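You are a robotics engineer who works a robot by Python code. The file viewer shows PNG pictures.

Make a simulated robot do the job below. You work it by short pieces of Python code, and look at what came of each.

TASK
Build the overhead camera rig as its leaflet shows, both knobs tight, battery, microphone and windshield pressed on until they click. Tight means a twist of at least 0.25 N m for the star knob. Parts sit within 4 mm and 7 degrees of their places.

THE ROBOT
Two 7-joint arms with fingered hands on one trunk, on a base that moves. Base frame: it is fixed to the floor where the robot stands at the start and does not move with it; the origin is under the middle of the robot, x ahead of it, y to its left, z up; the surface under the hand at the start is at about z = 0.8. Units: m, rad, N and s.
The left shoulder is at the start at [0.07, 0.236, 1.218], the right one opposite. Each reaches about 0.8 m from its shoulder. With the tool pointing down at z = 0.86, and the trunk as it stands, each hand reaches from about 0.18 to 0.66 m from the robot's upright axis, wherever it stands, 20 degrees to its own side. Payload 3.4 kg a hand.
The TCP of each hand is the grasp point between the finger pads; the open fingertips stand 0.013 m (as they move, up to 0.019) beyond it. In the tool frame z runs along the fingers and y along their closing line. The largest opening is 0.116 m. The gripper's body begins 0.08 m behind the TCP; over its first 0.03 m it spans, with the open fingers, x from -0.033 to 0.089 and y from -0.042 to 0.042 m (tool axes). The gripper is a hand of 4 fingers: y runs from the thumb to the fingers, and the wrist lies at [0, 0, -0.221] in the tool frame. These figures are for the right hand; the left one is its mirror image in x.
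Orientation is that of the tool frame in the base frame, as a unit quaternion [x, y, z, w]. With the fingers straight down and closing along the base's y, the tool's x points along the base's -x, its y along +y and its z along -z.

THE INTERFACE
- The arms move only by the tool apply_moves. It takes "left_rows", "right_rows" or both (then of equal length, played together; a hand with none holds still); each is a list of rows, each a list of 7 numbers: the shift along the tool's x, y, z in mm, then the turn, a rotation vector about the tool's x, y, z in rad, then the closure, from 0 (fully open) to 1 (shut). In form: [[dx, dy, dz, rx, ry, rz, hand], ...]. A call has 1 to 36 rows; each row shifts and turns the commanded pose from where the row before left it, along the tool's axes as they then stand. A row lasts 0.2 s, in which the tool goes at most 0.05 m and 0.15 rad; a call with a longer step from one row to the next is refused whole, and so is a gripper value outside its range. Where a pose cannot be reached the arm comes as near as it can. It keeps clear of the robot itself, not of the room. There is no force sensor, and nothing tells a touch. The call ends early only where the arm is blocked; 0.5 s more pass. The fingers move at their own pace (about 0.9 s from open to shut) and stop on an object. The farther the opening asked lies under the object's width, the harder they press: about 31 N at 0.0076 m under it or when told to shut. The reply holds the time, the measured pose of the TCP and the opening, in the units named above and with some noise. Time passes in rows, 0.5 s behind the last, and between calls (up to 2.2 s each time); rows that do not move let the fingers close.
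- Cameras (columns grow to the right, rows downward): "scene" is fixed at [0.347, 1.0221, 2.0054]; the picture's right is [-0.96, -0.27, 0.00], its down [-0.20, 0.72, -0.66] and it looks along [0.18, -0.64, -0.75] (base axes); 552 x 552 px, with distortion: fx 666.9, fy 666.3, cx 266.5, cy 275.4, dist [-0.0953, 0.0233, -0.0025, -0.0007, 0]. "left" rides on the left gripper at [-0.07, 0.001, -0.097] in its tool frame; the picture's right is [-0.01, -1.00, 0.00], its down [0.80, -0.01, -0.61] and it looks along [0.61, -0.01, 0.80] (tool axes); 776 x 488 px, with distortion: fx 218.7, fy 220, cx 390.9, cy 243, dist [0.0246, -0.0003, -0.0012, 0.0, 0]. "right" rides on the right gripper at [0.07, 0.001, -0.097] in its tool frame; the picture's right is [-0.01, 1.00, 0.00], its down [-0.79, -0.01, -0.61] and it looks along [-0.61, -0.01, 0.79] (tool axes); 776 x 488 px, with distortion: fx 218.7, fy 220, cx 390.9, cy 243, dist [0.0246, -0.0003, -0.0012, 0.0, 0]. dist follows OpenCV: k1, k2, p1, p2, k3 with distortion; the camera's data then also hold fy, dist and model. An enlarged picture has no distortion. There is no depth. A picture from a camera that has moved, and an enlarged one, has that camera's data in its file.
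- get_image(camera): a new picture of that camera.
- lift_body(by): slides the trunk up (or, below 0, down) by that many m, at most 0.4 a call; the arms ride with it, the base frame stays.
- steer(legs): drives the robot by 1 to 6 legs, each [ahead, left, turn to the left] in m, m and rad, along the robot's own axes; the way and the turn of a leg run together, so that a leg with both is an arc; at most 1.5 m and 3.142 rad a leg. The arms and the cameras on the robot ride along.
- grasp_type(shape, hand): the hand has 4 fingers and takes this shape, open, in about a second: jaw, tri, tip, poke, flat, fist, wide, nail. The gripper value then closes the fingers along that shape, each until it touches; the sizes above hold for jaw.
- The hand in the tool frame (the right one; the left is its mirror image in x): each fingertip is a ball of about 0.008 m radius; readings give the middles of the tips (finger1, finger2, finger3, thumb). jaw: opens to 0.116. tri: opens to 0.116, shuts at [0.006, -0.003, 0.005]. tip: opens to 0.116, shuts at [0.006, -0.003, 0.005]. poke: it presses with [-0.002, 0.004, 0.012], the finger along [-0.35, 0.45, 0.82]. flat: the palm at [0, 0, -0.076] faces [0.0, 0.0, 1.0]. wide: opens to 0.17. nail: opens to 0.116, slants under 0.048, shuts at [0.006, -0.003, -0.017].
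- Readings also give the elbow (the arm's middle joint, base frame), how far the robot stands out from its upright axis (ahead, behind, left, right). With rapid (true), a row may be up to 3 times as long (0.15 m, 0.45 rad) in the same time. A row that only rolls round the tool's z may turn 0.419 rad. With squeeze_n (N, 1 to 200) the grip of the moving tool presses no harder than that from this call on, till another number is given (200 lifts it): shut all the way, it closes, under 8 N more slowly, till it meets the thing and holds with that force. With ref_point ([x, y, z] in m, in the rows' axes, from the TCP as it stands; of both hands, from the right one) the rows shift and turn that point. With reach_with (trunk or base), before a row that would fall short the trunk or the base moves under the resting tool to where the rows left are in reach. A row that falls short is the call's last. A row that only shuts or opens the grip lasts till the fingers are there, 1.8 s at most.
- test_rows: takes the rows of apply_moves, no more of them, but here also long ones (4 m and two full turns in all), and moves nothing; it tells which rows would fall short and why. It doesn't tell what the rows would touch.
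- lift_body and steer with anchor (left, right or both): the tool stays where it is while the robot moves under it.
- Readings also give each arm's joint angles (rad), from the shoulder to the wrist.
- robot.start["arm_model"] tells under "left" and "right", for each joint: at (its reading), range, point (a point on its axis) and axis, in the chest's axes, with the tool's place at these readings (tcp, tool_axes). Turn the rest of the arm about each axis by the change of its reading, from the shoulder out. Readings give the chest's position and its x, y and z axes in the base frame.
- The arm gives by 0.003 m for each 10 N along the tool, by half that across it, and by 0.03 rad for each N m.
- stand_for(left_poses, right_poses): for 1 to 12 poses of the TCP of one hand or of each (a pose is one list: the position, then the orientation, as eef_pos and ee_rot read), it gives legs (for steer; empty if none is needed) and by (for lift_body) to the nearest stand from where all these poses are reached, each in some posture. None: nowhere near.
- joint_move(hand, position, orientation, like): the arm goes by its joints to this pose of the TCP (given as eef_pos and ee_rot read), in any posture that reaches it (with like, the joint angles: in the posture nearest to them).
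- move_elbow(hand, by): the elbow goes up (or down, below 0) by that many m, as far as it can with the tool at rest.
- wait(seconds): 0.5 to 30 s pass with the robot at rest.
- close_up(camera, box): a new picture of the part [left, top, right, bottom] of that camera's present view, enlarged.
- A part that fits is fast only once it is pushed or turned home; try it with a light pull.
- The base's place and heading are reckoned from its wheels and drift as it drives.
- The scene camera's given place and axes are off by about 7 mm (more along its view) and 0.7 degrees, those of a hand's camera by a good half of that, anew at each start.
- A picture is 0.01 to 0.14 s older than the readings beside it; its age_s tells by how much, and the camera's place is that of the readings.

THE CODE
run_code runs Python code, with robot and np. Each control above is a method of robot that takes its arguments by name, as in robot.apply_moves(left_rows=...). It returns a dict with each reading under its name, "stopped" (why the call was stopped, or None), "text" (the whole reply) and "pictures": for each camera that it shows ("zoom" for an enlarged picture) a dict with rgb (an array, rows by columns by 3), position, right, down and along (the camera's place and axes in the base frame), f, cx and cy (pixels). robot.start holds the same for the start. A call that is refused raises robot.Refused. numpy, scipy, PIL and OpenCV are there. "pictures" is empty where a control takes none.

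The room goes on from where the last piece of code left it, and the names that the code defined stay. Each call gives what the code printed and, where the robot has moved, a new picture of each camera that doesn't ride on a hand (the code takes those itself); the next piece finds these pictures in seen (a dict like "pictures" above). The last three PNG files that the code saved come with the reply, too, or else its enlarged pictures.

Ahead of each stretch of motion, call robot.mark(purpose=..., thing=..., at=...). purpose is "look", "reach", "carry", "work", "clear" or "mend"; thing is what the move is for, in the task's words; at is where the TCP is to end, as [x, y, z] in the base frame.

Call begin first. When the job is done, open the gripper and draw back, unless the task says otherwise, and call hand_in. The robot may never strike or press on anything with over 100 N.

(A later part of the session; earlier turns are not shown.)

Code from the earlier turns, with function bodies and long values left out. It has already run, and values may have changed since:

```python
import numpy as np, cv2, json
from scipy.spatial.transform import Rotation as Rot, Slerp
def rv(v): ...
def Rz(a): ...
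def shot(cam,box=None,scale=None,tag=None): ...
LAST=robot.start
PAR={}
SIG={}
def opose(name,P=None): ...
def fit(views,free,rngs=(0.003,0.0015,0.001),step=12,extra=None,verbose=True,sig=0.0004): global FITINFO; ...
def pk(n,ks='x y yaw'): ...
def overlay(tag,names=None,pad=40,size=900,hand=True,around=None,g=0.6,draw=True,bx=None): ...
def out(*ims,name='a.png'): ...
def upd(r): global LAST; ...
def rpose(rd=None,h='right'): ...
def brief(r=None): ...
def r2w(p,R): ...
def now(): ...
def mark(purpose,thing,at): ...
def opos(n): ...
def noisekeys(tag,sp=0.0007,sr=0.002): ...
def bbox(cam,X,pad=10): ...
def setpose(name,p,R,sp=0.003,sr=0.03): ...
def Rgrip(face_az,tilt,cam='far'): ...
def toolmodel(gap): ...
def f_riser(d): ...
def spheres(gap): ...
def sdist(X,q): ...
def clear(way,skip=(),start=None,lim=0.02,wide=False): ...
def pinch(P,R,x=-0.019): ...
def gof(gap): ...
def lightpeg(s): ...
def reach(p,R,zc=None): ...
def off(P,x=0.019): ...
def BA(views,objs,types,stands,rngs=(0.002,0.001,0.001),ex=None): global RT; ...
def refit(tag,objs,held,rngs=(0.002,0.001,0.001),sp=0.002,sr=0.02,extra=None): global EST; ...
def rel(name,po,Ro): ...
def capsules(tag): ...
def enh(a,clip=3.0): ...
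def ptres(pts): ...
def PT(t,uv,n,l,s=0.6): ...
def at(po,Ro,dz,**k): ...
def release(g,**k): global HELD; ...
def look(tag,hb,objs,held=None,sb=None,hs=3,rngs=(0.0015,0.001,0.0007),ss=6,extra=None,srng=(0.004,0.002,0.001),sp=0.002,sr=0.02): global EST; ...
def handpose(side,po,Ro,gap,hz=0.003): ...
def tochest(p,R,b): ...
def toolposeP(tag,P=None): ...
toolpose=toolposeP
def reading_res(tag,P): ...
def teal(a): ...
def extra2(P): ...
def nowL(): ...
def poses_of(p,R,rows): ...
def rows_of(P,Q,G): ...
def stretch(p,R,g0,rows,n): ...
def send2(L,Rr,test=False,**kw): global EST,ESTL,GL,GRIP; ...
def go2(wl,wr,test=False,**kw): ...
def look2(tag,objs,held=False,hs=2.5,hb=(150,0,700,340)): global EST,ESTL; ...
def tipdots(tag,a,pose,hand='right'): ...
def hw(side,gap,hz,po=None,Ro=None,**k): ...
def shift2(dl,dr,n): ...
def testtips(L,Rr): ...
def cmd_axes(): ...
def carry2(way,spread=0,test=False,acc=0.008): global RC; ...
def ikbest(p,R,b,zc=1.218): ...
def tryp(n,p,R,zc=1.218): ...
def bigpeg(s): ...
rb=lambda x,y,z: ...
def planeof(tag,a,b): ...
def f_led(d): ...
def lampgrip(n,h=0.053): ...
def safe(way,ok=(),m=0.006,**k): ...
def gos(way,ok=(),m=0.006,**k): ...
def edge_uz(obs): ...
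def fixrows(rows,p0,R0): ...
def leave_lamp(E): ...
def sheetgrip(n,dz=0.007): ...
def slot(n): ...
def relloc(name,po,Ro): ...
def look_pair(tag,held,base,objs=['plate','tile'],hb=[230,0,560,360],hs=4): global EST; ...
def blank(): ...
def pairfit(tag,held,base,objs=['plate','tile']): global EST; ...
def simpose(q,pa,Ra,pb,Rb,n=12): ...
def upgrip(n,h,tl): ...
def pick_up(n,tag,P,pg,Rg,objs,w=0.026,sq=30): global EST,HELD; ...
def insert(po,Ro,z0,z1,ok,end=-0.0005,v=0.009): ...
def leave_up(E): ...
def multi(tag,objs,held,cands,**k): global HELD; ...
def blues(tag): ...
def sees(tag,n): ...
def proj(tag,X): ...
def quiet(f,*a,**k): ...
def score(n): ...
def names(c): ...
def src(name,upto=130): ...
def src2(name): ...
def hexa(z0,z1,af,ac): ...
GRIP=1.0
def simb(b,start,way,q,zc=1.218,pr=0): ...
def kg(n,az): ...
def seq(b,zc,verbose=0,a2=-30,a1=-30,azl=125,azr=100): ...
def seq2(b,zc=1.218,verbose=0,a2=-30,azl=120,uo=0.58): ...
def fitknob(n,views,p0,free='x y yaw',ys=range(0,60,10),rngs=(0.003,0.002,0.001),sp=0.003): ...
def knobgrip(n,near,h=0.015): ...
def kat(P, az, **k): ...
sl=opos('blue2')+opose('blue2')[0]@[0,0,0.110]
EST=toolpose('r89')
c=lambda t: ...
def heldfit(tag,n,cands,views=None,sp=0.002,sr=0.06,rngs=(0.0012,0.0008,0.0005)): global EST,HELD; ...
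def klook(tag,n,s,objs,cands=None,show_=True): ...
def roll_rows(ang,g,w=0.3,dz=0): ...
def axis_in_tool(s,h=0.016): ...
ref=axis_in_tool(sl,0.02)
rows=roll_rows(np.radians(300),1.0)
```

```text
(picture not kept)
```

```python
def stroke(ang,ref,g=1.0,w=0.3,dz=0,**kw):
    global EST,GRIP
    p0,R0=r2w(*rpose());rows=roll_rows(ang,g,w,dz)
    r=upd(robot.apply_moves(right_rows=rows,ref_point=ref,**kw));EST=None;GRIP=g
    p1,R1=r2w(*rpose());Rc=R0@rv([0,0,ang]);e=Rot.from_matrix(Rc.T@R1).as_rotvec()
    print(len(rows),'rows; turn short by deg',np.round(-np.degrees(e),2),'axis moved mm',np.round(1000*(p1+R1@ref-p0-R0@ref),1));brief();return r
mark('work','star knob',now()[0])
ref=[0.0154,0.0003,0.0]
stroke(np.radians(300),ref)
klook('93','knob2',sl,['plate','bar','blue2'],[([dx,0,dz],[0,0,a]) for dz in (0,0.0015,0.003,0.0045) for dx,a in ((0,0),(-0.0015,0),(0,-0.15),(0,-0.4))])
```

```text
Traceback (most recent call last):
  File "code163", line 9, in <module>
    stroke(np.radians(300),ref)
    ~~~~~~^^^^^^^^^^^^^^^^^^^^^
  File "code163", line 4, in stroke
    r=upd(robot.apply_moves(right_rows=rows,ref_point=ref,**kw));EST=None;GRIP=g
          ~~~~~~~~~~~~~~~~~^^^^^^^^^^^^^^^^^^^^^^^^^^^^^^^^^^^^
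Refused: row 2 steps farther than a row can; nothing moved
at 293 s; pictures: scene
```

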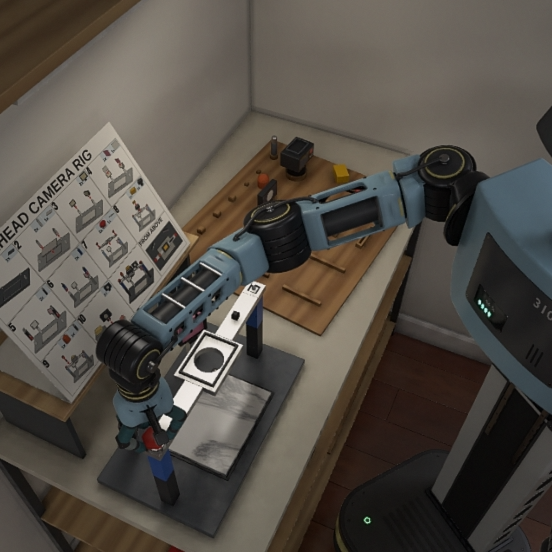

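```python
def roll_rows(ang,g,w=0.149,dz=0):
    if w<0.16:
        n=int(np.ceil(abs(ang)/w+0.5));p=np.ones(n)
        if n>=3: p[0]=p[-1]=0.75
    else:
        n=max(1,int(np.ceil(abs(ang)/w+1.8)));p=np.ones(n)
        if n>=5: p[0]=p[-1]=0.35;p[1]=p[-2]=0.75
        elif n>=3: p[0]=p[-1]=0.5
    p=p/p.sum();return [[0,0,float(dz*1000*x),0,0,float(ang*x),g] for x in p]
stroke(np.radians(300),ref,w=0.149)
klook('93','knob2',sl,['plate','bar','blue2'],[([dx,0,dz],[0,0,a]) for dz in (0,0.0015,0.003,0.0045) for dx,a in ((0,0),(-0.0015,0),(0,-0.15),(0,-0.4))])
```

```text
36 rows; turn short by deg [-0.15  0.02  0.28] axis moved mm [-0.3  0.5 -0.9]
t 300.4 pos [0.646, 0.5977, 1.0516] q [-0.111, 0.994, -0.004, 0.001] w 0.0207 j [1.223, 0.176, -0.749, 0.705, -2.381, 1.742, 2.41] el [0.4796, 0.342, 1.2464] base [0.0607, 0.3063, 0.754] cz 1.317
{'r:plate': (114, 0.99), 'r:bar': (155, 0.97), 'r:blue2': (86, 0.99)}
noise [ 0.5 -4.6  3.7 -0.3 -0.5 -0.6] tool [0.6457 0.5935 1.0521]
0.921 [14.1  0.4 17. ] [179.1  -1.1 -61.7] axis [-0.3 -1.4]
0.916 [14.4  0.2 16.9] [178.8  -0.2 -61.7] axis [-1.  -0.8]
0.897 [15.1  0.1 16. ] [178.5   0.6 -60.7] axis [-1.6 -0.2]
0.754 [13.5  0.3 20.4] [178.2   0.6 -60.1] axis [-1.8 -0.4]
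knob vs stud [0.  0.  4.6] yaw -105.5 tips [[0.0188, 0.0233, 0.0044], [-0.019, 0.0036, 0.0046], [-0.0196, -0.0057, 0.0051], [0.0191, -0.023, 0.0037]]
at 300 s; pictures: scene, a.png
```

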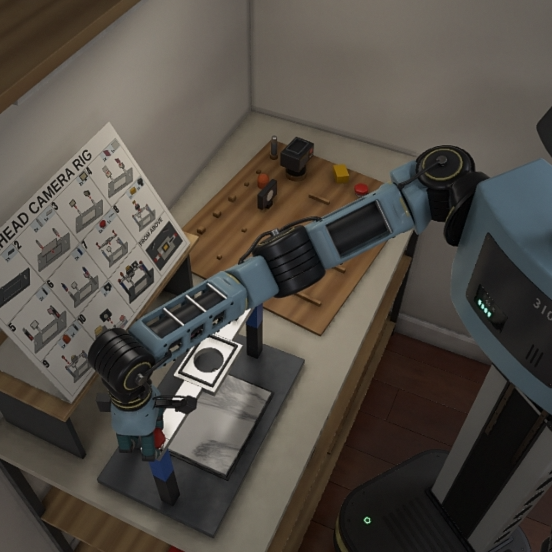

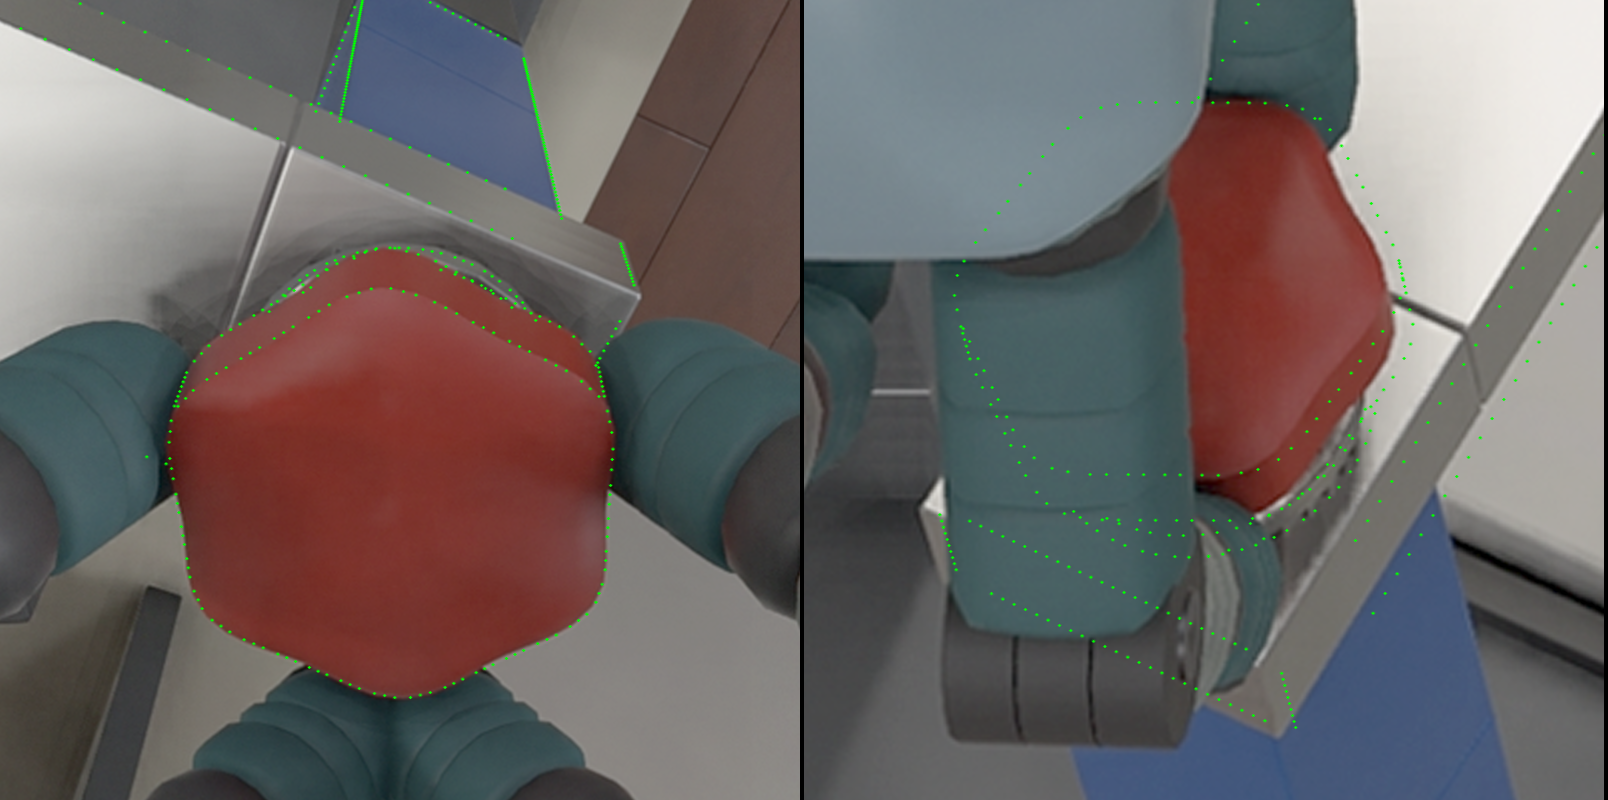

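```python
def arc_rows(s,ang,h,xf=0.019,g=None,w=0.36,start=None):
    """turn the tool by ang (clockwise +) about the vertical through s; end with the knob axis at tool (xf,0) and tip centres at height h over s"""
    p0,R0=start or now();a0=np.arctan2(R0[1,0],R0[0,0]);o0=R0.T@(np.r_[s[:2],p0[2]]-p0);tilt=Rot.from_matrix(Rgrip(a0,0).T@R0).as_rotvec()
    fr=np.cumsum([r[5] for r in roll_rows(ang,0,w)])/ang;rows=[];p,R=p0,R0
    for f in fr:
        R1=Rgrip(a0-ang*f,0)@rv(tilt*(1-f));o=o0*(1-f)+np.array([xf,0,0])*f;z=p0[2]*(1-f)+(s[2]+h+0.005)*f
        p1=np.r_[s[:2],z]-R1@o;rows.append([float(x) for x in np.r_[1000*R.T@(p1-p),Rot.from_matrix(R.T@R1).as_rotvec(),GRIP if g is None else g]]);p,R=p1,R1
    return rows
def arc(s,ang,h,w=0.36,**k):
    global EST
    rows=arc_rows(s,ang,h,w=w,**k);t=robot.test_rows(right_rows=rows)['text']
    if 'every row' not in t: raise Exception(t[:400])
    r=upd(robot.apply_moves(right_rows=rows,**({'rapid':True} if w>0.15 else {})));EST=None;print(len(rows),'rows');brief()
def kfree(tag,n,s,z0,y0,objs=['plate','bar','blue2'],show_=True,dys=(0,),dzs=(0,)):
    """knob not held: localise on the plate, refit bar and knob"""
    global EST
    shot('right',[200,0,600,440],3,'r'+tag);shot('scene',bbox('scene',[s-[0,0,0.06],s+[0,0,0.07]],28),6,'s'+tag)
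    fr=noisekeys('r'+tag,0.001);ex=lambda P:reading_res('r'+tag,P)*0.7;b=objs[2]
    setpose('bar',opos('bar'),opose('bar')[0],sp=0.001,sr=0.004)
    quiet(fit,{'s'+tag:['bar']},pk('bar','x y yaw'),rngs=(0.003,0.0015,0.0007))
    quiet(fit,{'r'+tag:objs[:2]},fr,extra=ex,rngs=(0.004,0.002,0.001))
    c=opos('bar')+opose('bar')[0]@[0,0.1797*(1 if s[1]>0.4 else -1),0];best=None
    for dz in dzs:
      for dy in dys:
        setpose(n,np.r_[c[:2],s[2]+z0+dz],Rz(y0+dy),sp=0.0012,sr=0.008);SIG[n+'.yaw']=0.2
        quiet(fit,{'r'+tag:[n],'s'+tag:[n]},pk(n,'x y z yaw'),rngs=(0.0015,0.0008),step=6);sc=score(n)
        if best is None or sc>best[0]: best=(sc,opose(n))
    setpose(n,best[1][1],best[1][0],sp=0.0012,sr=0.008);SIG[n+'.yaw']=0.2
    fit({'r'+tag:objs[:2]+[n],'s'+tag:['bar',n]},fr+pk('bar','x y yaw')+pk(n,'x y z yaw'),extra=ex,rngs=(0.001,0.0006),step=8,verbose=False)
    EST=toolpose('r'+tag);print({k[0][0]+':'+k[1]:v for k,v in FITINFO['blocks'].items()})
    R_,p_=opose(n);p,R=EST
    print('knob vs stud',np.round(1000*(p_-s),1),'yaw',round(np.degrees(PAR[n+'.yaw']),1),'in tool',np.round(1000*R.T@(p_-p),1),'rel yaw',round((np.degrees(PAR[n+'.yaw']-np.arctan2(R[1,0],R[0,0]))+30)%60-30,1))
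    if show_: out(overlay('r'+tag,[n,'bar'],around=[opos(n)],pad=200,size=800),overlay('s'+tag,[n,'bar'],around=[opos(n)],pad=130,size=800,hand=False))
mark('work','star knob',sl+[0,0,0.025])
E=EST;release(gof(0.052),n=2);EST=E
yk=PAR['knob2.yaw']
arc(np.r_[opos('knob2')[:2],sl[2]],-np.radians(301),0.0046+0.015)
kfree('94','knob2',sl,0.0046,yk)
```

```text
w 0.052 tips [[0.0188, 0.0333, 0.0053], [-0.0194, 0.0338, 0.0037], [-0.0188, -0.0336, 0.0049], [0.0186, -0.0335, 0.0043]] pos [0.647, 0.5972, 1.0501]
17 rows
t 305.8 pos [0.6463, 0.5794, 1.0534] q [0.392, 0.92, 0.0, -0.001] w 0.0517 j [1.339, 0.38, -1.216, 0.876, -1.906, 1.627, -2.704] el [0.51, 0.3028, 1.2676] base [0.0607, 0.3063, 0.754] cz 1.3185
{'r:plate': (391, 0.97), 'r:bar': (148, 0.85), 'r:knob2': (112, 1.0), 's:bar': (76, 1.0), 's:knob2': (44, 0.95)}
knob vs stud [-0.7  0.3  4.7] yaw -105.8 in tool [21.4 -2.2 18.9] rel yaw 0.6
at 306 s; pictures: scene, a.png
```

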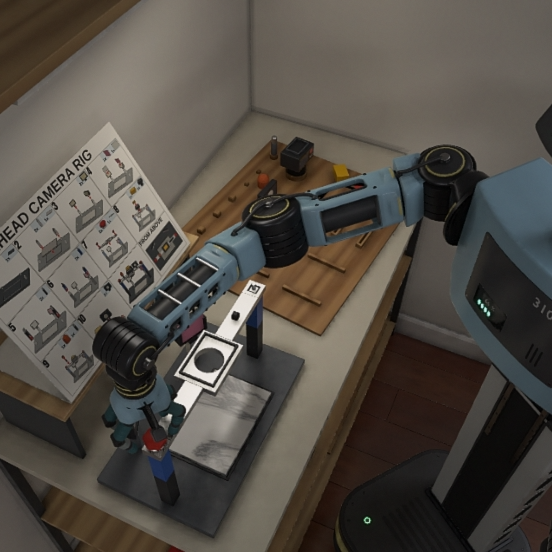

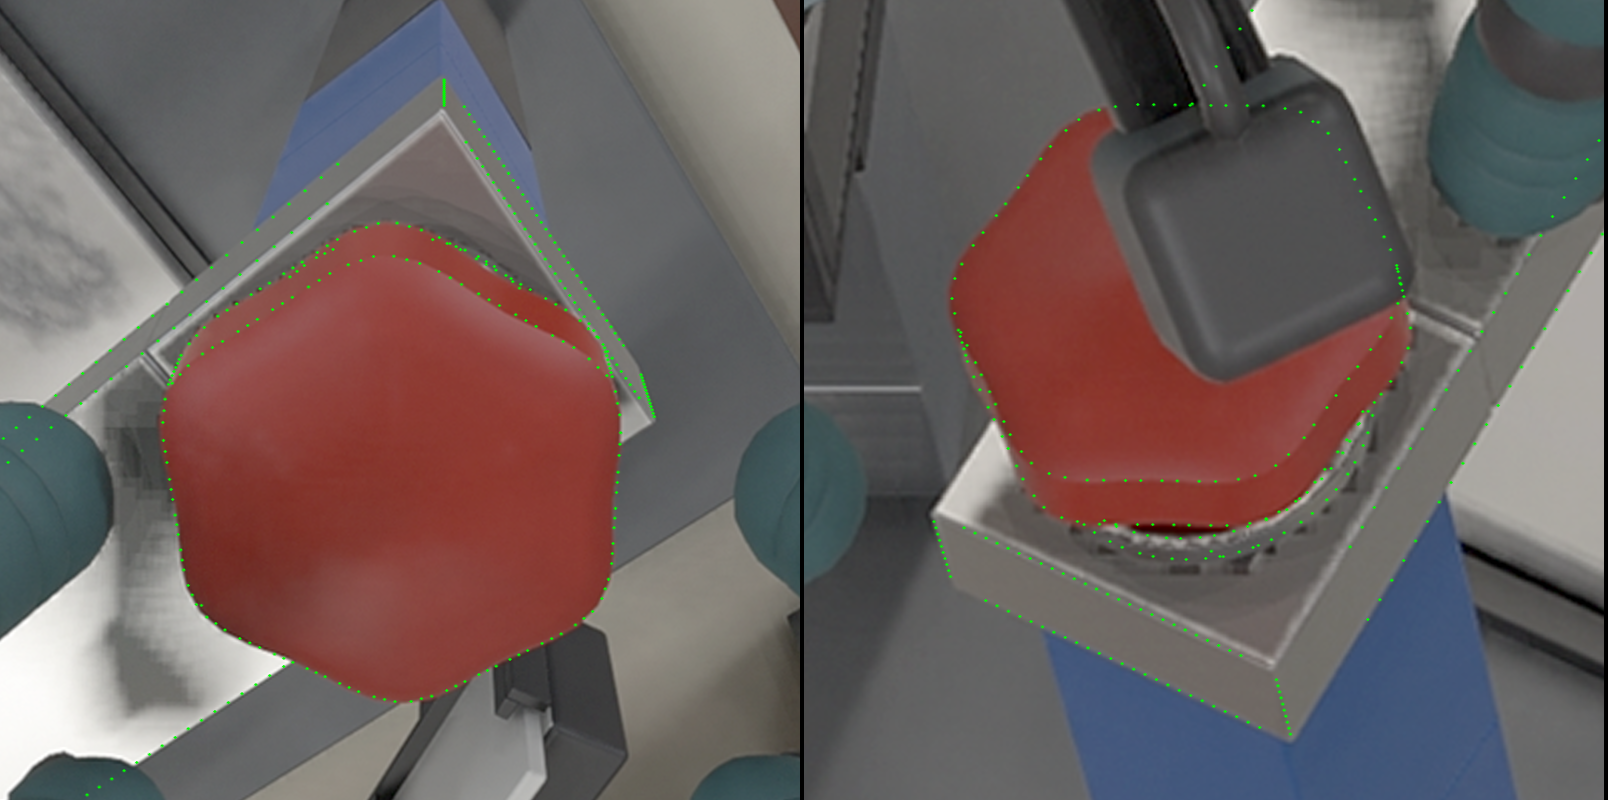

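```python
def regrip(n,h=0.0148,sq=14,xf=0.0185):
    global GRIP,EST
    p,R=EST;d=R.T@(opos(n)+[0,0,h]-p)-[xf,0,0.005];print('shift',np.round(d*1000,1))
    rows=[[float(x) for x in np.r_[1000*d,0,0,0,gof(0.046)]],[0,0,0,0,0,0,1.0],[0,0,0,0,0,0,1.0]]
    r=upd(robot.apply_moves(right_rows=rows,squeeze_n=sq));GRIP=1.0;EST=None;print('w',r['right_gripper_width'],r['right_fingertips'])
def cycle(tag,n,s,objs,ang=300,sq=14,back=None,pitch=0.0015,**k):
    global EST
    z0=opos(n)[2]-s[2];y0=PAR[n+'.yaw'];c=np.r_[opos(n)[:2],s[2]]
    regrip(n,sq=sq)
    stroke(np.radians(ang),[0.0185,0,0],w=0.149,dz=pitch*ang/360*0.8);print(LAST['right_fingertips'])
    release(gof(0.052),n=2)
    z1=max(0,z0-pitch*ang/360)
    arc(c,-np.radians(back or ang),z1+0.0148)
    kfree(tag,n,s,z1,y0-np.radians(ang),objs,**k)
cycle('95','knob2',sl,['plate','bar','blue2'],dys=(0,0.3,0.6),dzs=(0,0.001))
```

```text
shift [ 3.  -2.2 -0.9]
w 0.027 [[0.0185, 0.0262, 0.0057], [-0.0186, 0.0129, 0.0051], [-0.0195, -0.0111, 0.0051], [0.0192, -0.0258, 0.0047]]
36 rows; turn short by deg [-0.22  0.03 -0.03] axis moved mm [ 0.3  1.8 -0.6]
t 316.0 pos [0.6484, 0.6003, 1.054] q [-0.118, 0.993, -0.001, 0.001] w 0.0213 j [1.232, 0.192, -0.775, 0.721, -2.346, 1.738, 2.407] el [0.4832, 0.3411, 1.2413] base [0.0607, 0.3063, 0.754] cz 1.3181
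[[0.0187, 0.0237, 0.0036], [-0.0192, 0.0061, 0.0036], [-0.0183, -0.0043, 0.0037], [0.0192, -0.0225, 0.0032]]
w 0.0526 tips [[0.0194, 0.0354, 0.0054], [-0.0193, 0.0343, 0.0043], [-0.019, -0.0345, 0.0052], [0.019, -0.0342, 0.0042]] pos [0.6487, 0.5981, 1.0547]
17 rows
t 321.9 pos [0.6434, 0.5822, 1.0533] q [0.393, 0.92, 0.001, -0.001] w 0.0526 j [1.347, 0.382, -1.234, 0.887, -1.89, 1.627, -2.691] el [0.5116, 0.3029, 1.2699] base [0.0607, 0.3063, 0.754] cz 1.3174
{'r:plate': (392, 0.95), 'r:bar': (137, 0.87), 'r:knob2': (123, 0.99), 's:bar': (48, 0.98), 's:knob2': (39, 0.97)}
knob vs stud [-0.6  0.2  3.6] yaw -29.4 in tool [18.6 -1.1 19.4] rel yaw 17.1
at 322 s; pictures: scene, a.png
```

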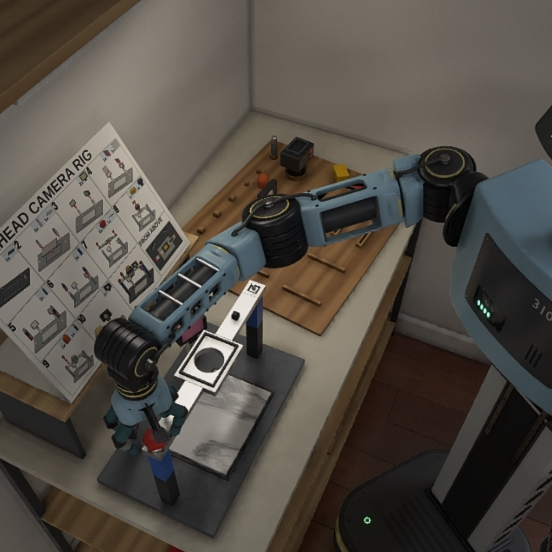

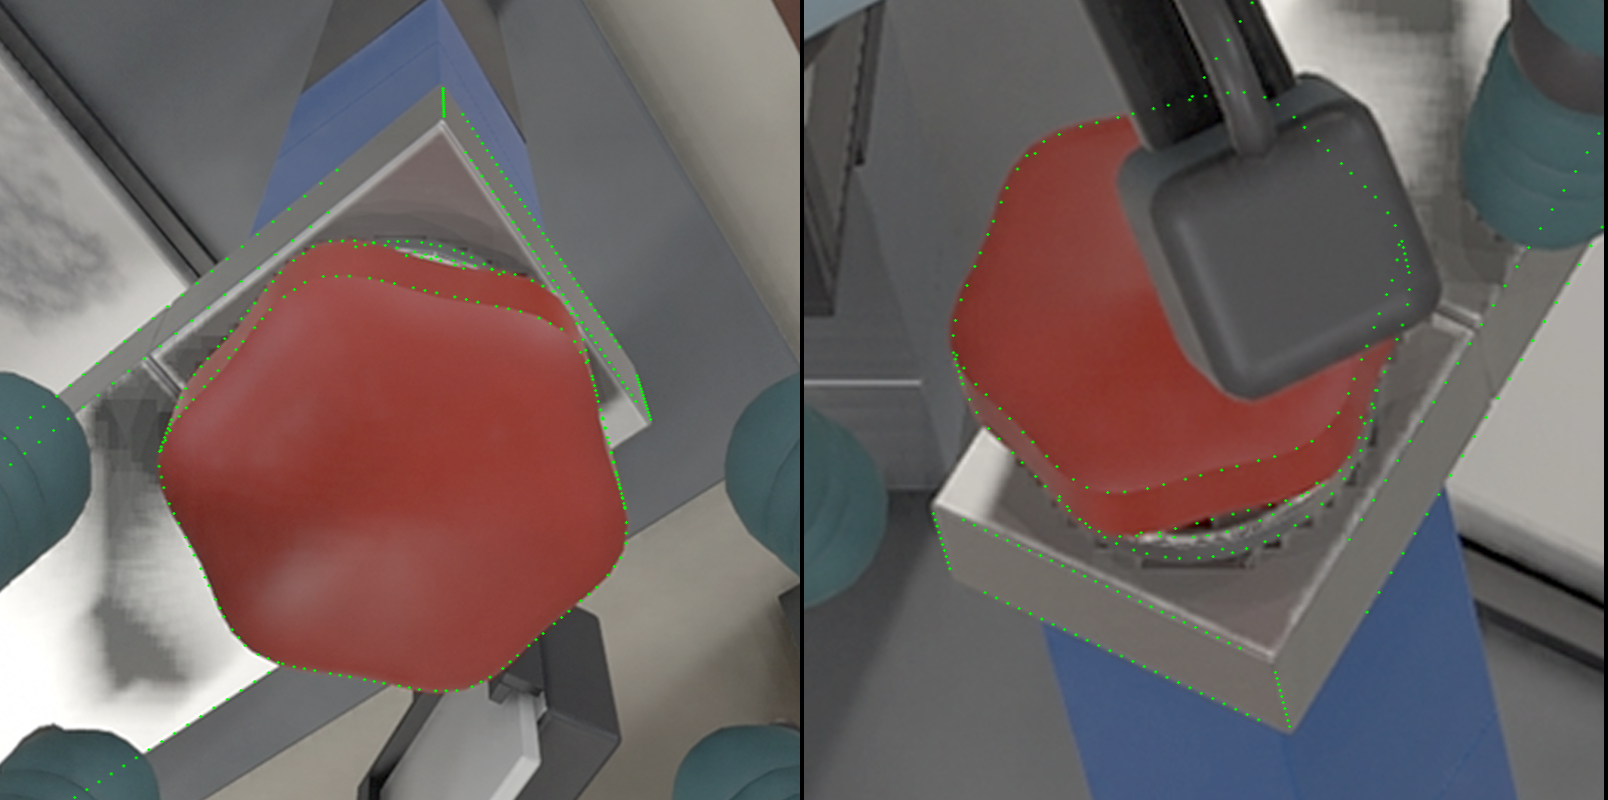

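```python
def regrip(n,h=0.0148,sq=14,xf=0.0185,nw=4):
    global GRIP,EST
    p,R=EST;d=R.T@(opos(n)+[0,0,h]-p)-[xf,0,0.005];print('shift',np.round(d*1000,1))
    if np.abs(d).max()>0.006: raise Exception('far off')
    rows=[[float(x) for x in np.r_[1000*d,0,0,0,gof(0.046)]]]+[[0,0,0,0,0,0,1.0]]*nw
    r=upd(robot.apply_moves(right_rows=rows,squeeze_n=sq));GRIP=1.0;EST=None;print('w',r['right_gripper_width'],r['right_fingertips'])
cycle('96','knob2',sl,['plate','bar','blue2'],sq=18,dys=(0,0.3,0.6),dzs=(0,0.001),show_=False)
if score('knob2')>0.9 and opos('knob2')[2]-sl[2]>0.0017:
    cycle('97','knob2',sl,['plate','bar','blue2'],sq=18,dys=(0,0.3,0.6),dzs=(0,0.001))
else: out(overlay('r96',['knob2','bar'],around=[opos('knob2')],pad=200,size=800))
```

```text
shift [ 0.1 -1.1 -0.4]
w 0.0212 [[0.0195, 0.0261, 0.0047], [-0.0182, 0.0074, 0.004], [-0.0191, -0.0067, 0.0054], [0.019, -0.0241, 0.0051]]
36 rows; turn short by deg [ 0.02  0.33 -0.04] axis moved mm [ 0.7  1.2 -1.9]
t 332.5 pos [0.6495, 0.5996, 1.0526] q [-0.117, 0.993, 0.001, 0.002] w 0.0217 j [1.234, 0.187, -0.773, 0.71, -2.349, 1.731, 2.405] el [0.4816, 0.3413, 1.2484] base [0.0607, 0.3063, 0.754] cz 1.3162
[[0.0188, 0.0238, 0.003], [-0.0196, 0.0048, 0.003], [-0.0192, -0.0054, 0.003], [0.0189, -0.0234, 0.0035]]
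w 0.0526 tips [[0.0188, 0.0341, 0.0036], [-0.0195, 0.0339, 0.0044], [-0.0187, -0.0341, 0.0043], [0.0196, -0.0347, 0.0051]] pos [0.6486, 0.6, 1.0542]
17 rows
t 338.4 pos [0.6438, 0.5816, 1.0518] q [0.393, 0.92, 0.002, 0.0] w 0.0526 j [1.34, 0.387, -1.23, 0.894, -1.895, 1.623, -2.693] el [0.5133, 0.3014, 1.2664] base [0.0607, 0.3063, 0.754] cz 1.3173
{'r:plate': (394, 0.96), 'r:bar': (140, 0.88), 'r:knob2': (116, 1.0), 's:bar': (50, 1.0), 's:knob2': (35, 1.0)}
knob vs stud [-0.5  0.3  2.5] yaw 31.1 in tool [19.6 -0.5 19.4] rel yaw 17.5
shift [ 1.1 -0.5 -0.4]
w 0.0214 [[0.0187, 0.0273, 0.0043], [-0.0191, 0.0095, 0.0052], [-0.0187, -0.0042, 0.0049], [0.0171, -0.0246, 0.0046]]
36 rows; turn short by deg [ 0.04 -0.11 -0.03] axis moved mm [ 0.4 -2.  -1.1]
t 348.5 pos [0.6492, 0.5983, 1.0514] q [-0.118, 0.993, 0.002, 0.0] w 0.0196 j [1.229, 0.182, -0.761, 0.698, -2.361, 1.723, 2.391] el [0.4829, 0.3404, 1.2453] base [0.0607, 0.3063, 0.754] cz 1.319
[[0.0191, 0.0237, 0.004], [-0.019, 0.0073, 0.0039], [-0.019, -0.0037, 0.0049], [0.019, -0.022, 0.0039]]
w 0.0519 tips [[0.0187, 0.0339, 0.005], [-0.0192, 0.0336, 0.0047], [-0.0186, -0.0343, 0.0053], [0.0195, -0.0349, 0.0047]] pos [0.6495, 0.6, 1.0522]
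17 rows
t 354.1 pos [0.6452, 0.5793, 1.0505] q [0.392, 0.92, -0.003, 0.0] w 0.0521 j [1.339, 0.384, -1.234, 0.881, -1.895, 1.621, -2.698] el [0.5097, 0.3024, 1.266] base [0.0607, 0.3063, 0.754] cz 1.3194
{'r:plate': (391, 0.95), 'r:bar': (144, 0.86), 'r:knob2': (113, 0.99), 's:bar': (55, 0.98), 's:knob2': (42, 0.98)}
knob vs stud [-0.6  0.2  1.4] yaw 90.8 in tool [21.3 -0.3 19.5] rel yaw 17.2
at 354 s; pictures: scene, a.png
```

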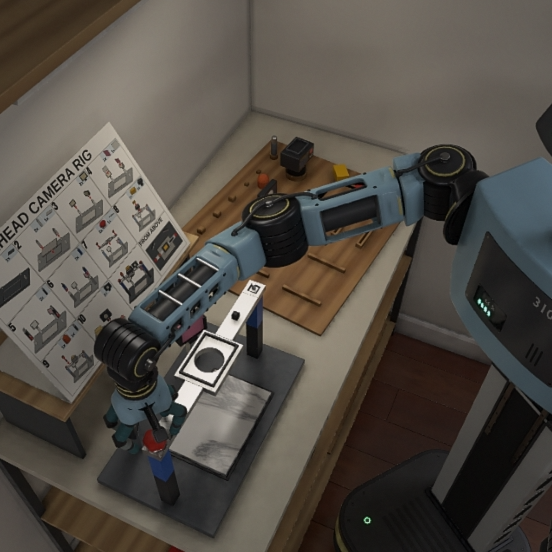

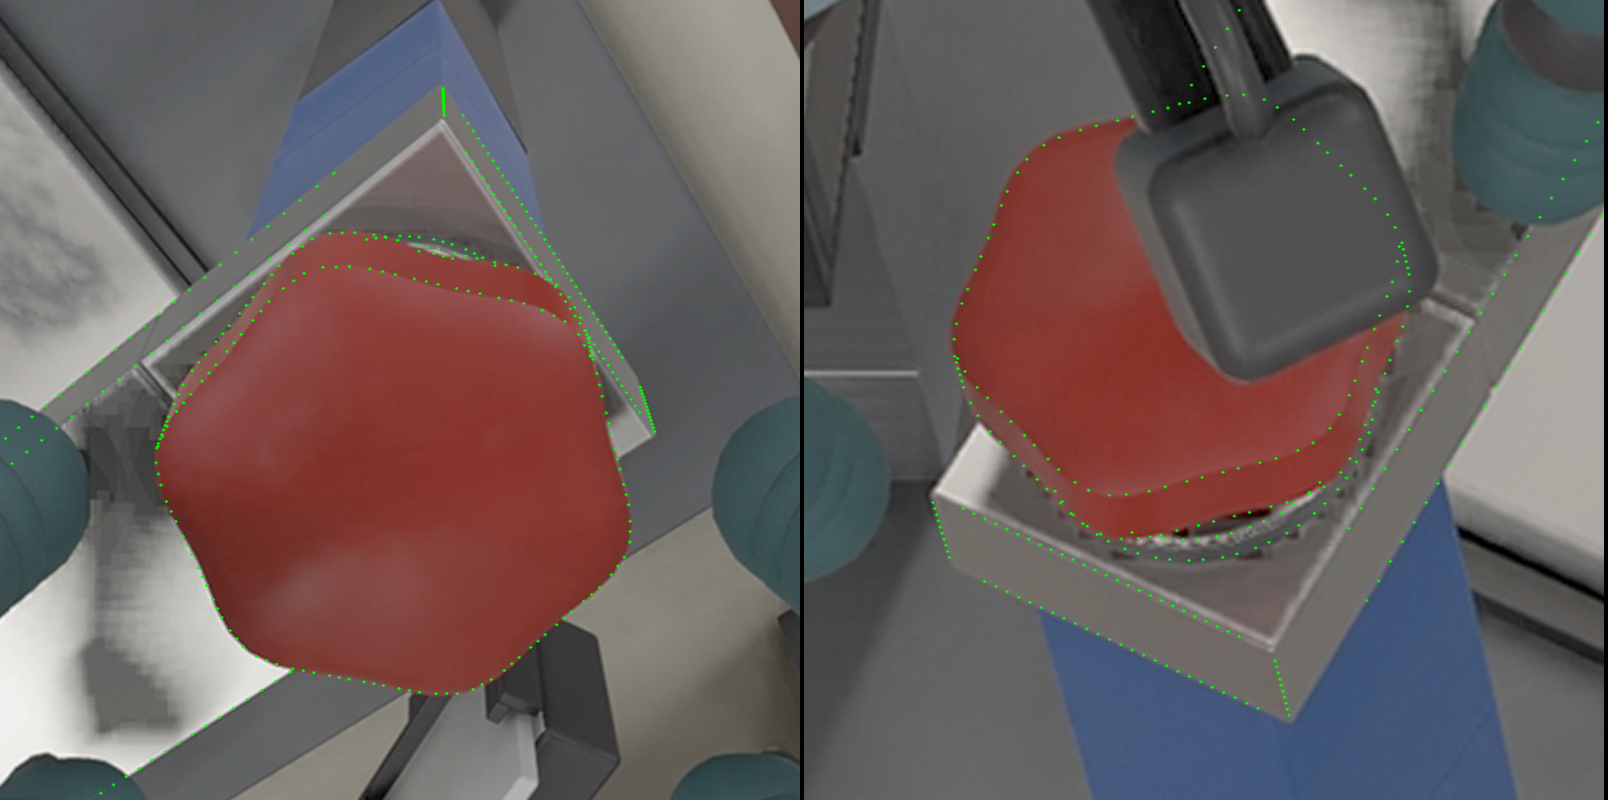

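```python
def kheld(tag,n,s,y0,objs,dys=(0,0.15,0.3,0.5,0.7,0.9),show_=True):
    z0=opos(n)[2]-s[2];kfree(tag,n,s,z0,y0,objs,dys=dys,show_=show_)
OB=['plate','bar','blue2']
y0=PAR['knob2.yaw']
regrip('knob2',h=0.0143,sq=200,nw=5)
stroke(np.radians(210),[0.0185,0,0],w=0.149,dz=0.0007);print(LAST['right_fingertips'])
kfree('98','knob2',sl,0.0007,y0-np.radians(210),OB,dys=(0,0.15,0.3,0.5,0.7,0.9))
print('expected yaw',(np.degrees(y0)-210+180)%360-180)
```

```text
shift [ 2.7 -0.4  0.2]
w 0.0263 [[0.0193, 0.0242, 0.0039], [-0.0192, 0.0025, 0.0012], [-0.0196, -0.0092, 0.0025], [0.0184, -0.0229, 0.004]]
26 rows; turn short by deg [ 0.06  0.06 -0.3 ] axis moved mm [-0.2  1.4 -0.6]
t 362.2 pos [0.6264, 0.6132, 1.051] q [0.785, -0.62, 0.0, 0.003] w 0.0209 j [1.269, 0.195, -0.955, 0.738, -2.182, 1.696, 0.929] el [0.4795, 0.3419, 1.2534] base [0.0607, 0.3063, 0.754] cz 1.319
[[0.0193, 0.0242, 0.0039], [-0.0195, 0.0038, 0.0043], [-0.0189, -0.0068, 0.0047], [0.0184, -0.0229, 0.004]]
{'r:plate': (111, 0.77), 'r:bar': (130, 0.99), 'r:knob2': (115, 1.0), 's:bar': (21, 0.71), 's:knob2': (28, 0.68)}
knob vs stud [-0.7  1.   1.4] yaw -97.5 in tool [17.5 -0.2 19.9] rel yaw -20.7
expected yaw -119.18071415981896
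at 362 s; pictures: scene, a.png
```

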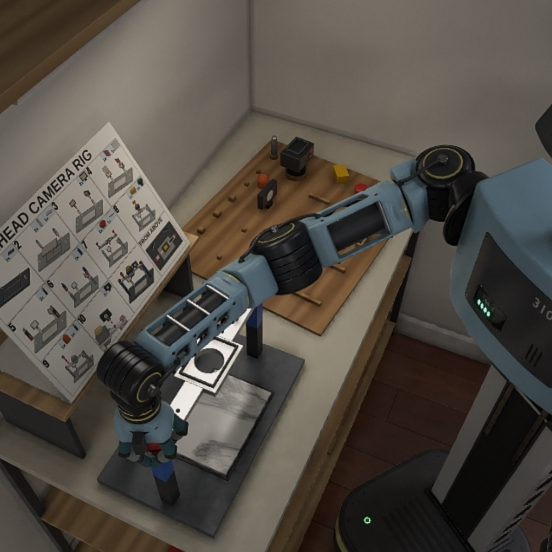

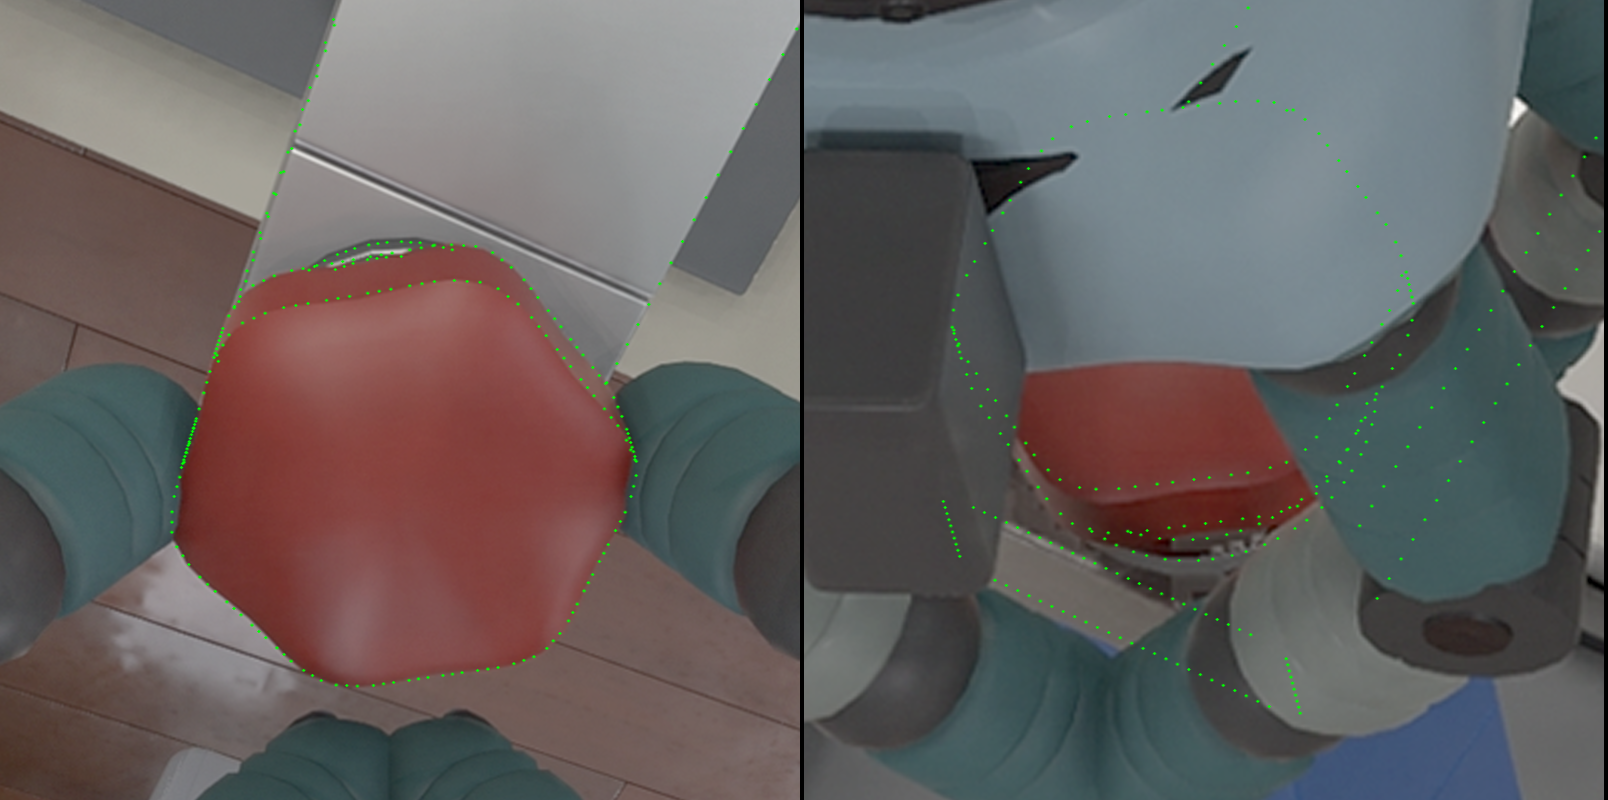

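```python
def kin(tag,n,rel0,dys=(0,0.15,0.3,0.5,0.7,0.9),p0=(0.018,0,0.0197),pic=False):
    """knob pose in the tool frame only, from the hand picture"""
    shot('right',[300,120,480,320],5,'r'+tag);p,R=toolpose('r'+tag);a=np.arctan2(R[1,0],R[0,0]);keep=opose(n);best=None
    for dy in dys:
        setpose(n,p+R@p0,Rz(a+np.radians(rel0)+dy),sp=0.0015,sr=0.008);SIG[n+'.yaw']=0.2
        quiet(fit,{'r'+tag:[n]},pk(n,'x y z yaw'),rngs=(0.002,0.001,0.0006),step=6);sc=score(n)
        if best is None or sc>best[0]: best=(sc,opose(n))
    Rk,pk2=best[1];setpose(n,pk2,Rk)
    im=overlay('r'+tag,[n],pad=120,size=600) if pic else None
    yw=np.arctan2(Rk[1,0],Rk[0,0]);rel_=(np.degrees(yw-a)+30)%60-30
    print('score',round(best[0],2),'in tool',np.round(1000*R.T@(pk2-p),1),'rel yaw',round(rel_,1),'world yaw mod 60',round(np.degrees(yw)%60,1),'tool az',round(np.degrees(a),2));setpose(n,keep[1],Rk)
    return rel_,im
r0_,i0=kin('99a','knob2',-20.7,pic=True)
stroke(np.radians(25),[0.018,0,0],w=0.1);print(LAST['right_fingertips'])
r1_,i1=kin('99b','knob2',r0_,pic=True);out(i0,i1)
```

```text
score 1.0 in tool [17.5 -0.2 19.9] rel yaw -20.2 world yaw mod 60 23.1 tool az -76.7
5 rows; turn short by deg [-0.12 -0.1   0.16] axis moved mm [0.1 0.2 0.2]
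t 363.7 pos [0.6342, 0.6135, 1.0511] q [-0.633, 0.774, -0.002, -0.003] w 0.0206 j [1.286, 0.166, -0.93, 0.66, -2.211, 1.684, 1.316] el [0.4793, 0.3471, 1.2604] base [0.0607, 0.3063, 0.754] cz 1.319
[[0.0193, 0.0242, 0.0039], [-0.0192, 0.0025, 0.0042], [-0.0189, -0.0068, 0.0047], [0.0184, -0.0229, 0.004]]
score 1.0 in tool [17.5 -0.2 20. ] rel yaw -19.7 world yaw mod 60 58.9 tool az -101.43
at 364 s; pictures: scene, a.png
```

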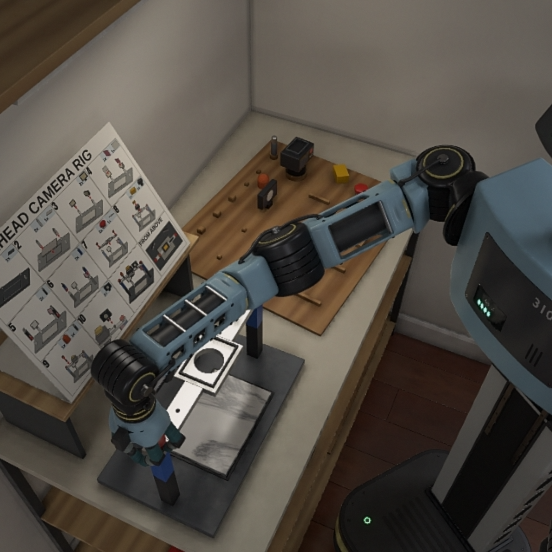

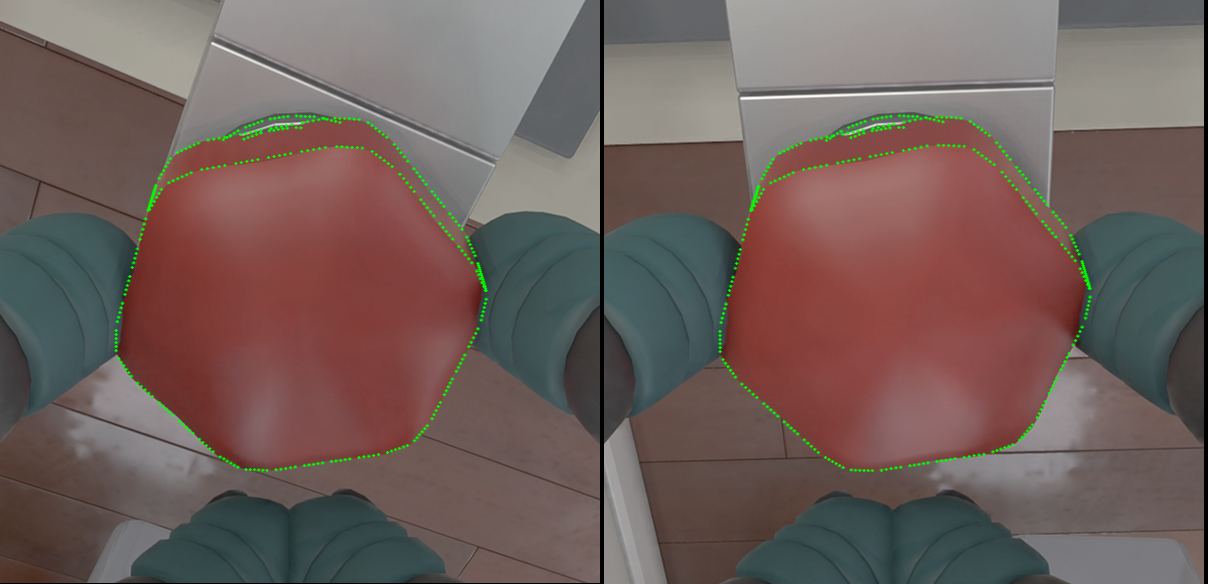

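```python
stroke(np.radians(42),[0.018,0,0],w=0.149,dz=0.0002);print(LAST['right_fingertips'])
r2_,i2=kin('99c','knob2',r1_,pic=True)
if abs(r2_-r1_)<4:
    stroke(np.radians(42),[0.018,0,0],w=0.149);print(LAST['right_fingertips'])
    r3_,i3=kin('99d','knob2',r2_,pic=True);out(i2,i3)
else: out(i1,i2)
```

```text
6 rows; turn short by deg [0.28 0.22 0.06] axis moved mm [-0.6  1.5 -0.7]
t 365.6 pos [0.6445, 0.6081, 1.0505] q [-0.314, 0.949, 0.0, -0.001] w 0.0214 j [1.26, 0.162, -0.82, 0.648, -2.313, 1.698, 1.998] el [0.4774, 0.3466, 1.2517] base [0.0607, 0.3063, 0.754] cz 1.3192
[[0.0184, 0.0224, 0.0036], [-0.0193, 0.0011, 0.0043], [-0.0189, -0.0068, 0.0047], [0.0192, -0.0227, 0.0033]]
score 0.99 in tool [17.9 -0.6 19.6] rel yaw -17.9 world yaw mod 60 18.5 tool az -143.54
6 rows; turn short by deg [0.05 0.22 0.34] axis moved mm [ 0.9 -1.3  0. ]
t 367.2 pos [0.6489, 0.5945, 1.0506] q [0.044, 0.999, 0.0, 0.001] w 0.0214 j [1.21, 0.202, -0.761, 0.74, -2.358, 1.742, 2.728] el [0.4855, 0.3343, 1.2443] base [0.0607, 0.3063, 0.754] cz 1.3192
[[0.0184, 0.0224, 0.0036], [-0.0193, 0.0011, 0.0043], [-0.0189, -0.0068, 0.0047], [0.0192, -0.0227, 0.0033]]
score 0.98 in tool [17.6 -0.6 20.1] rel yaw -15.9 world yaw mod 60 39.0 tool az 174.86
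at 367 s; pictures: scene, a.png
```

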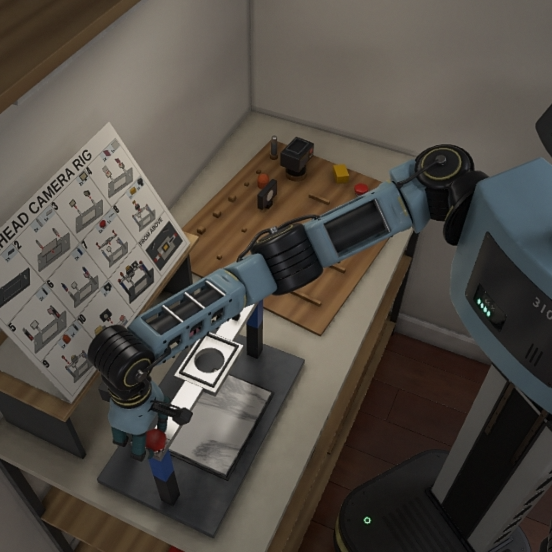

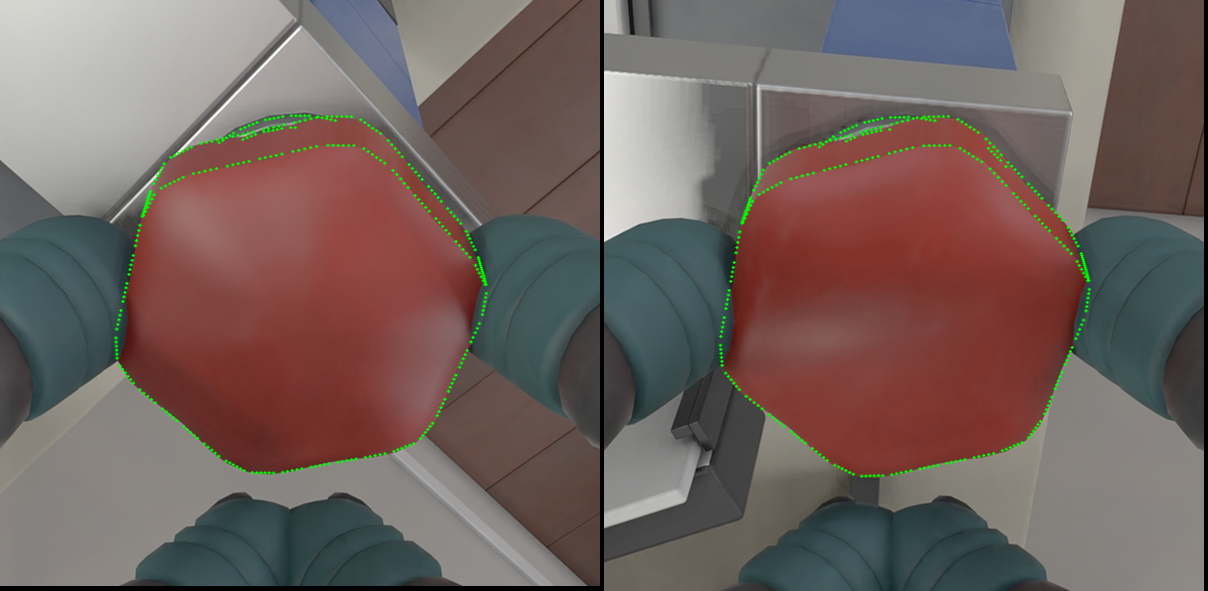

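```python
c=np.r_[0.6313,0.5908,sl[2]];yk=PAR['knob2.yaw']
release(gof(0.052),n=2);EST=None
setpose('bar',np.r_[0.5998,0.4134,1.0166],Rz(np.radians(-10.3)))
arc(c,-np.radians(200),0.0003+0.0145)
kfree('100','knob2',sl,0.0003,yk,OB,dys=(0,0.3,0.6))
```

```text
w 0.0523 tips [[0.0188, 0.0346, 0.0055], [-0.0195, 0.0347, 0.0056], [-0.0182, -0.0341, 0.0051], [0.0183, -0.0354, 0.0052]] pos [0.6484, 0.5943, 1.0521]
12 rows
t 371.7 pos [0.6132, 0.5904, 1.0496] q [0.992, 0.128, 0.0, -0.001] w 0.0523 j [1.22, 0.358, -1.049, 1.016, -2.059, 1.707, -0.538] el [0.5042, 0.3042, 1.2428] base [0.0607, 0.3063, 0.754] cz 1.3202
{'r:plate': (260, 1.0), 'r:bar': (207, 0.97), 'r:knob2': (122, 0.99), 's:bar': (7, 0.86), 's:knob2': (19, 0.95)}
knob vs stud [-0.3  0.1  0.2] yaw 158.5 in tool [18.3 -0.2 17.9] rel yaw 24.0
at 372 s; pictures: scene, a.png
```

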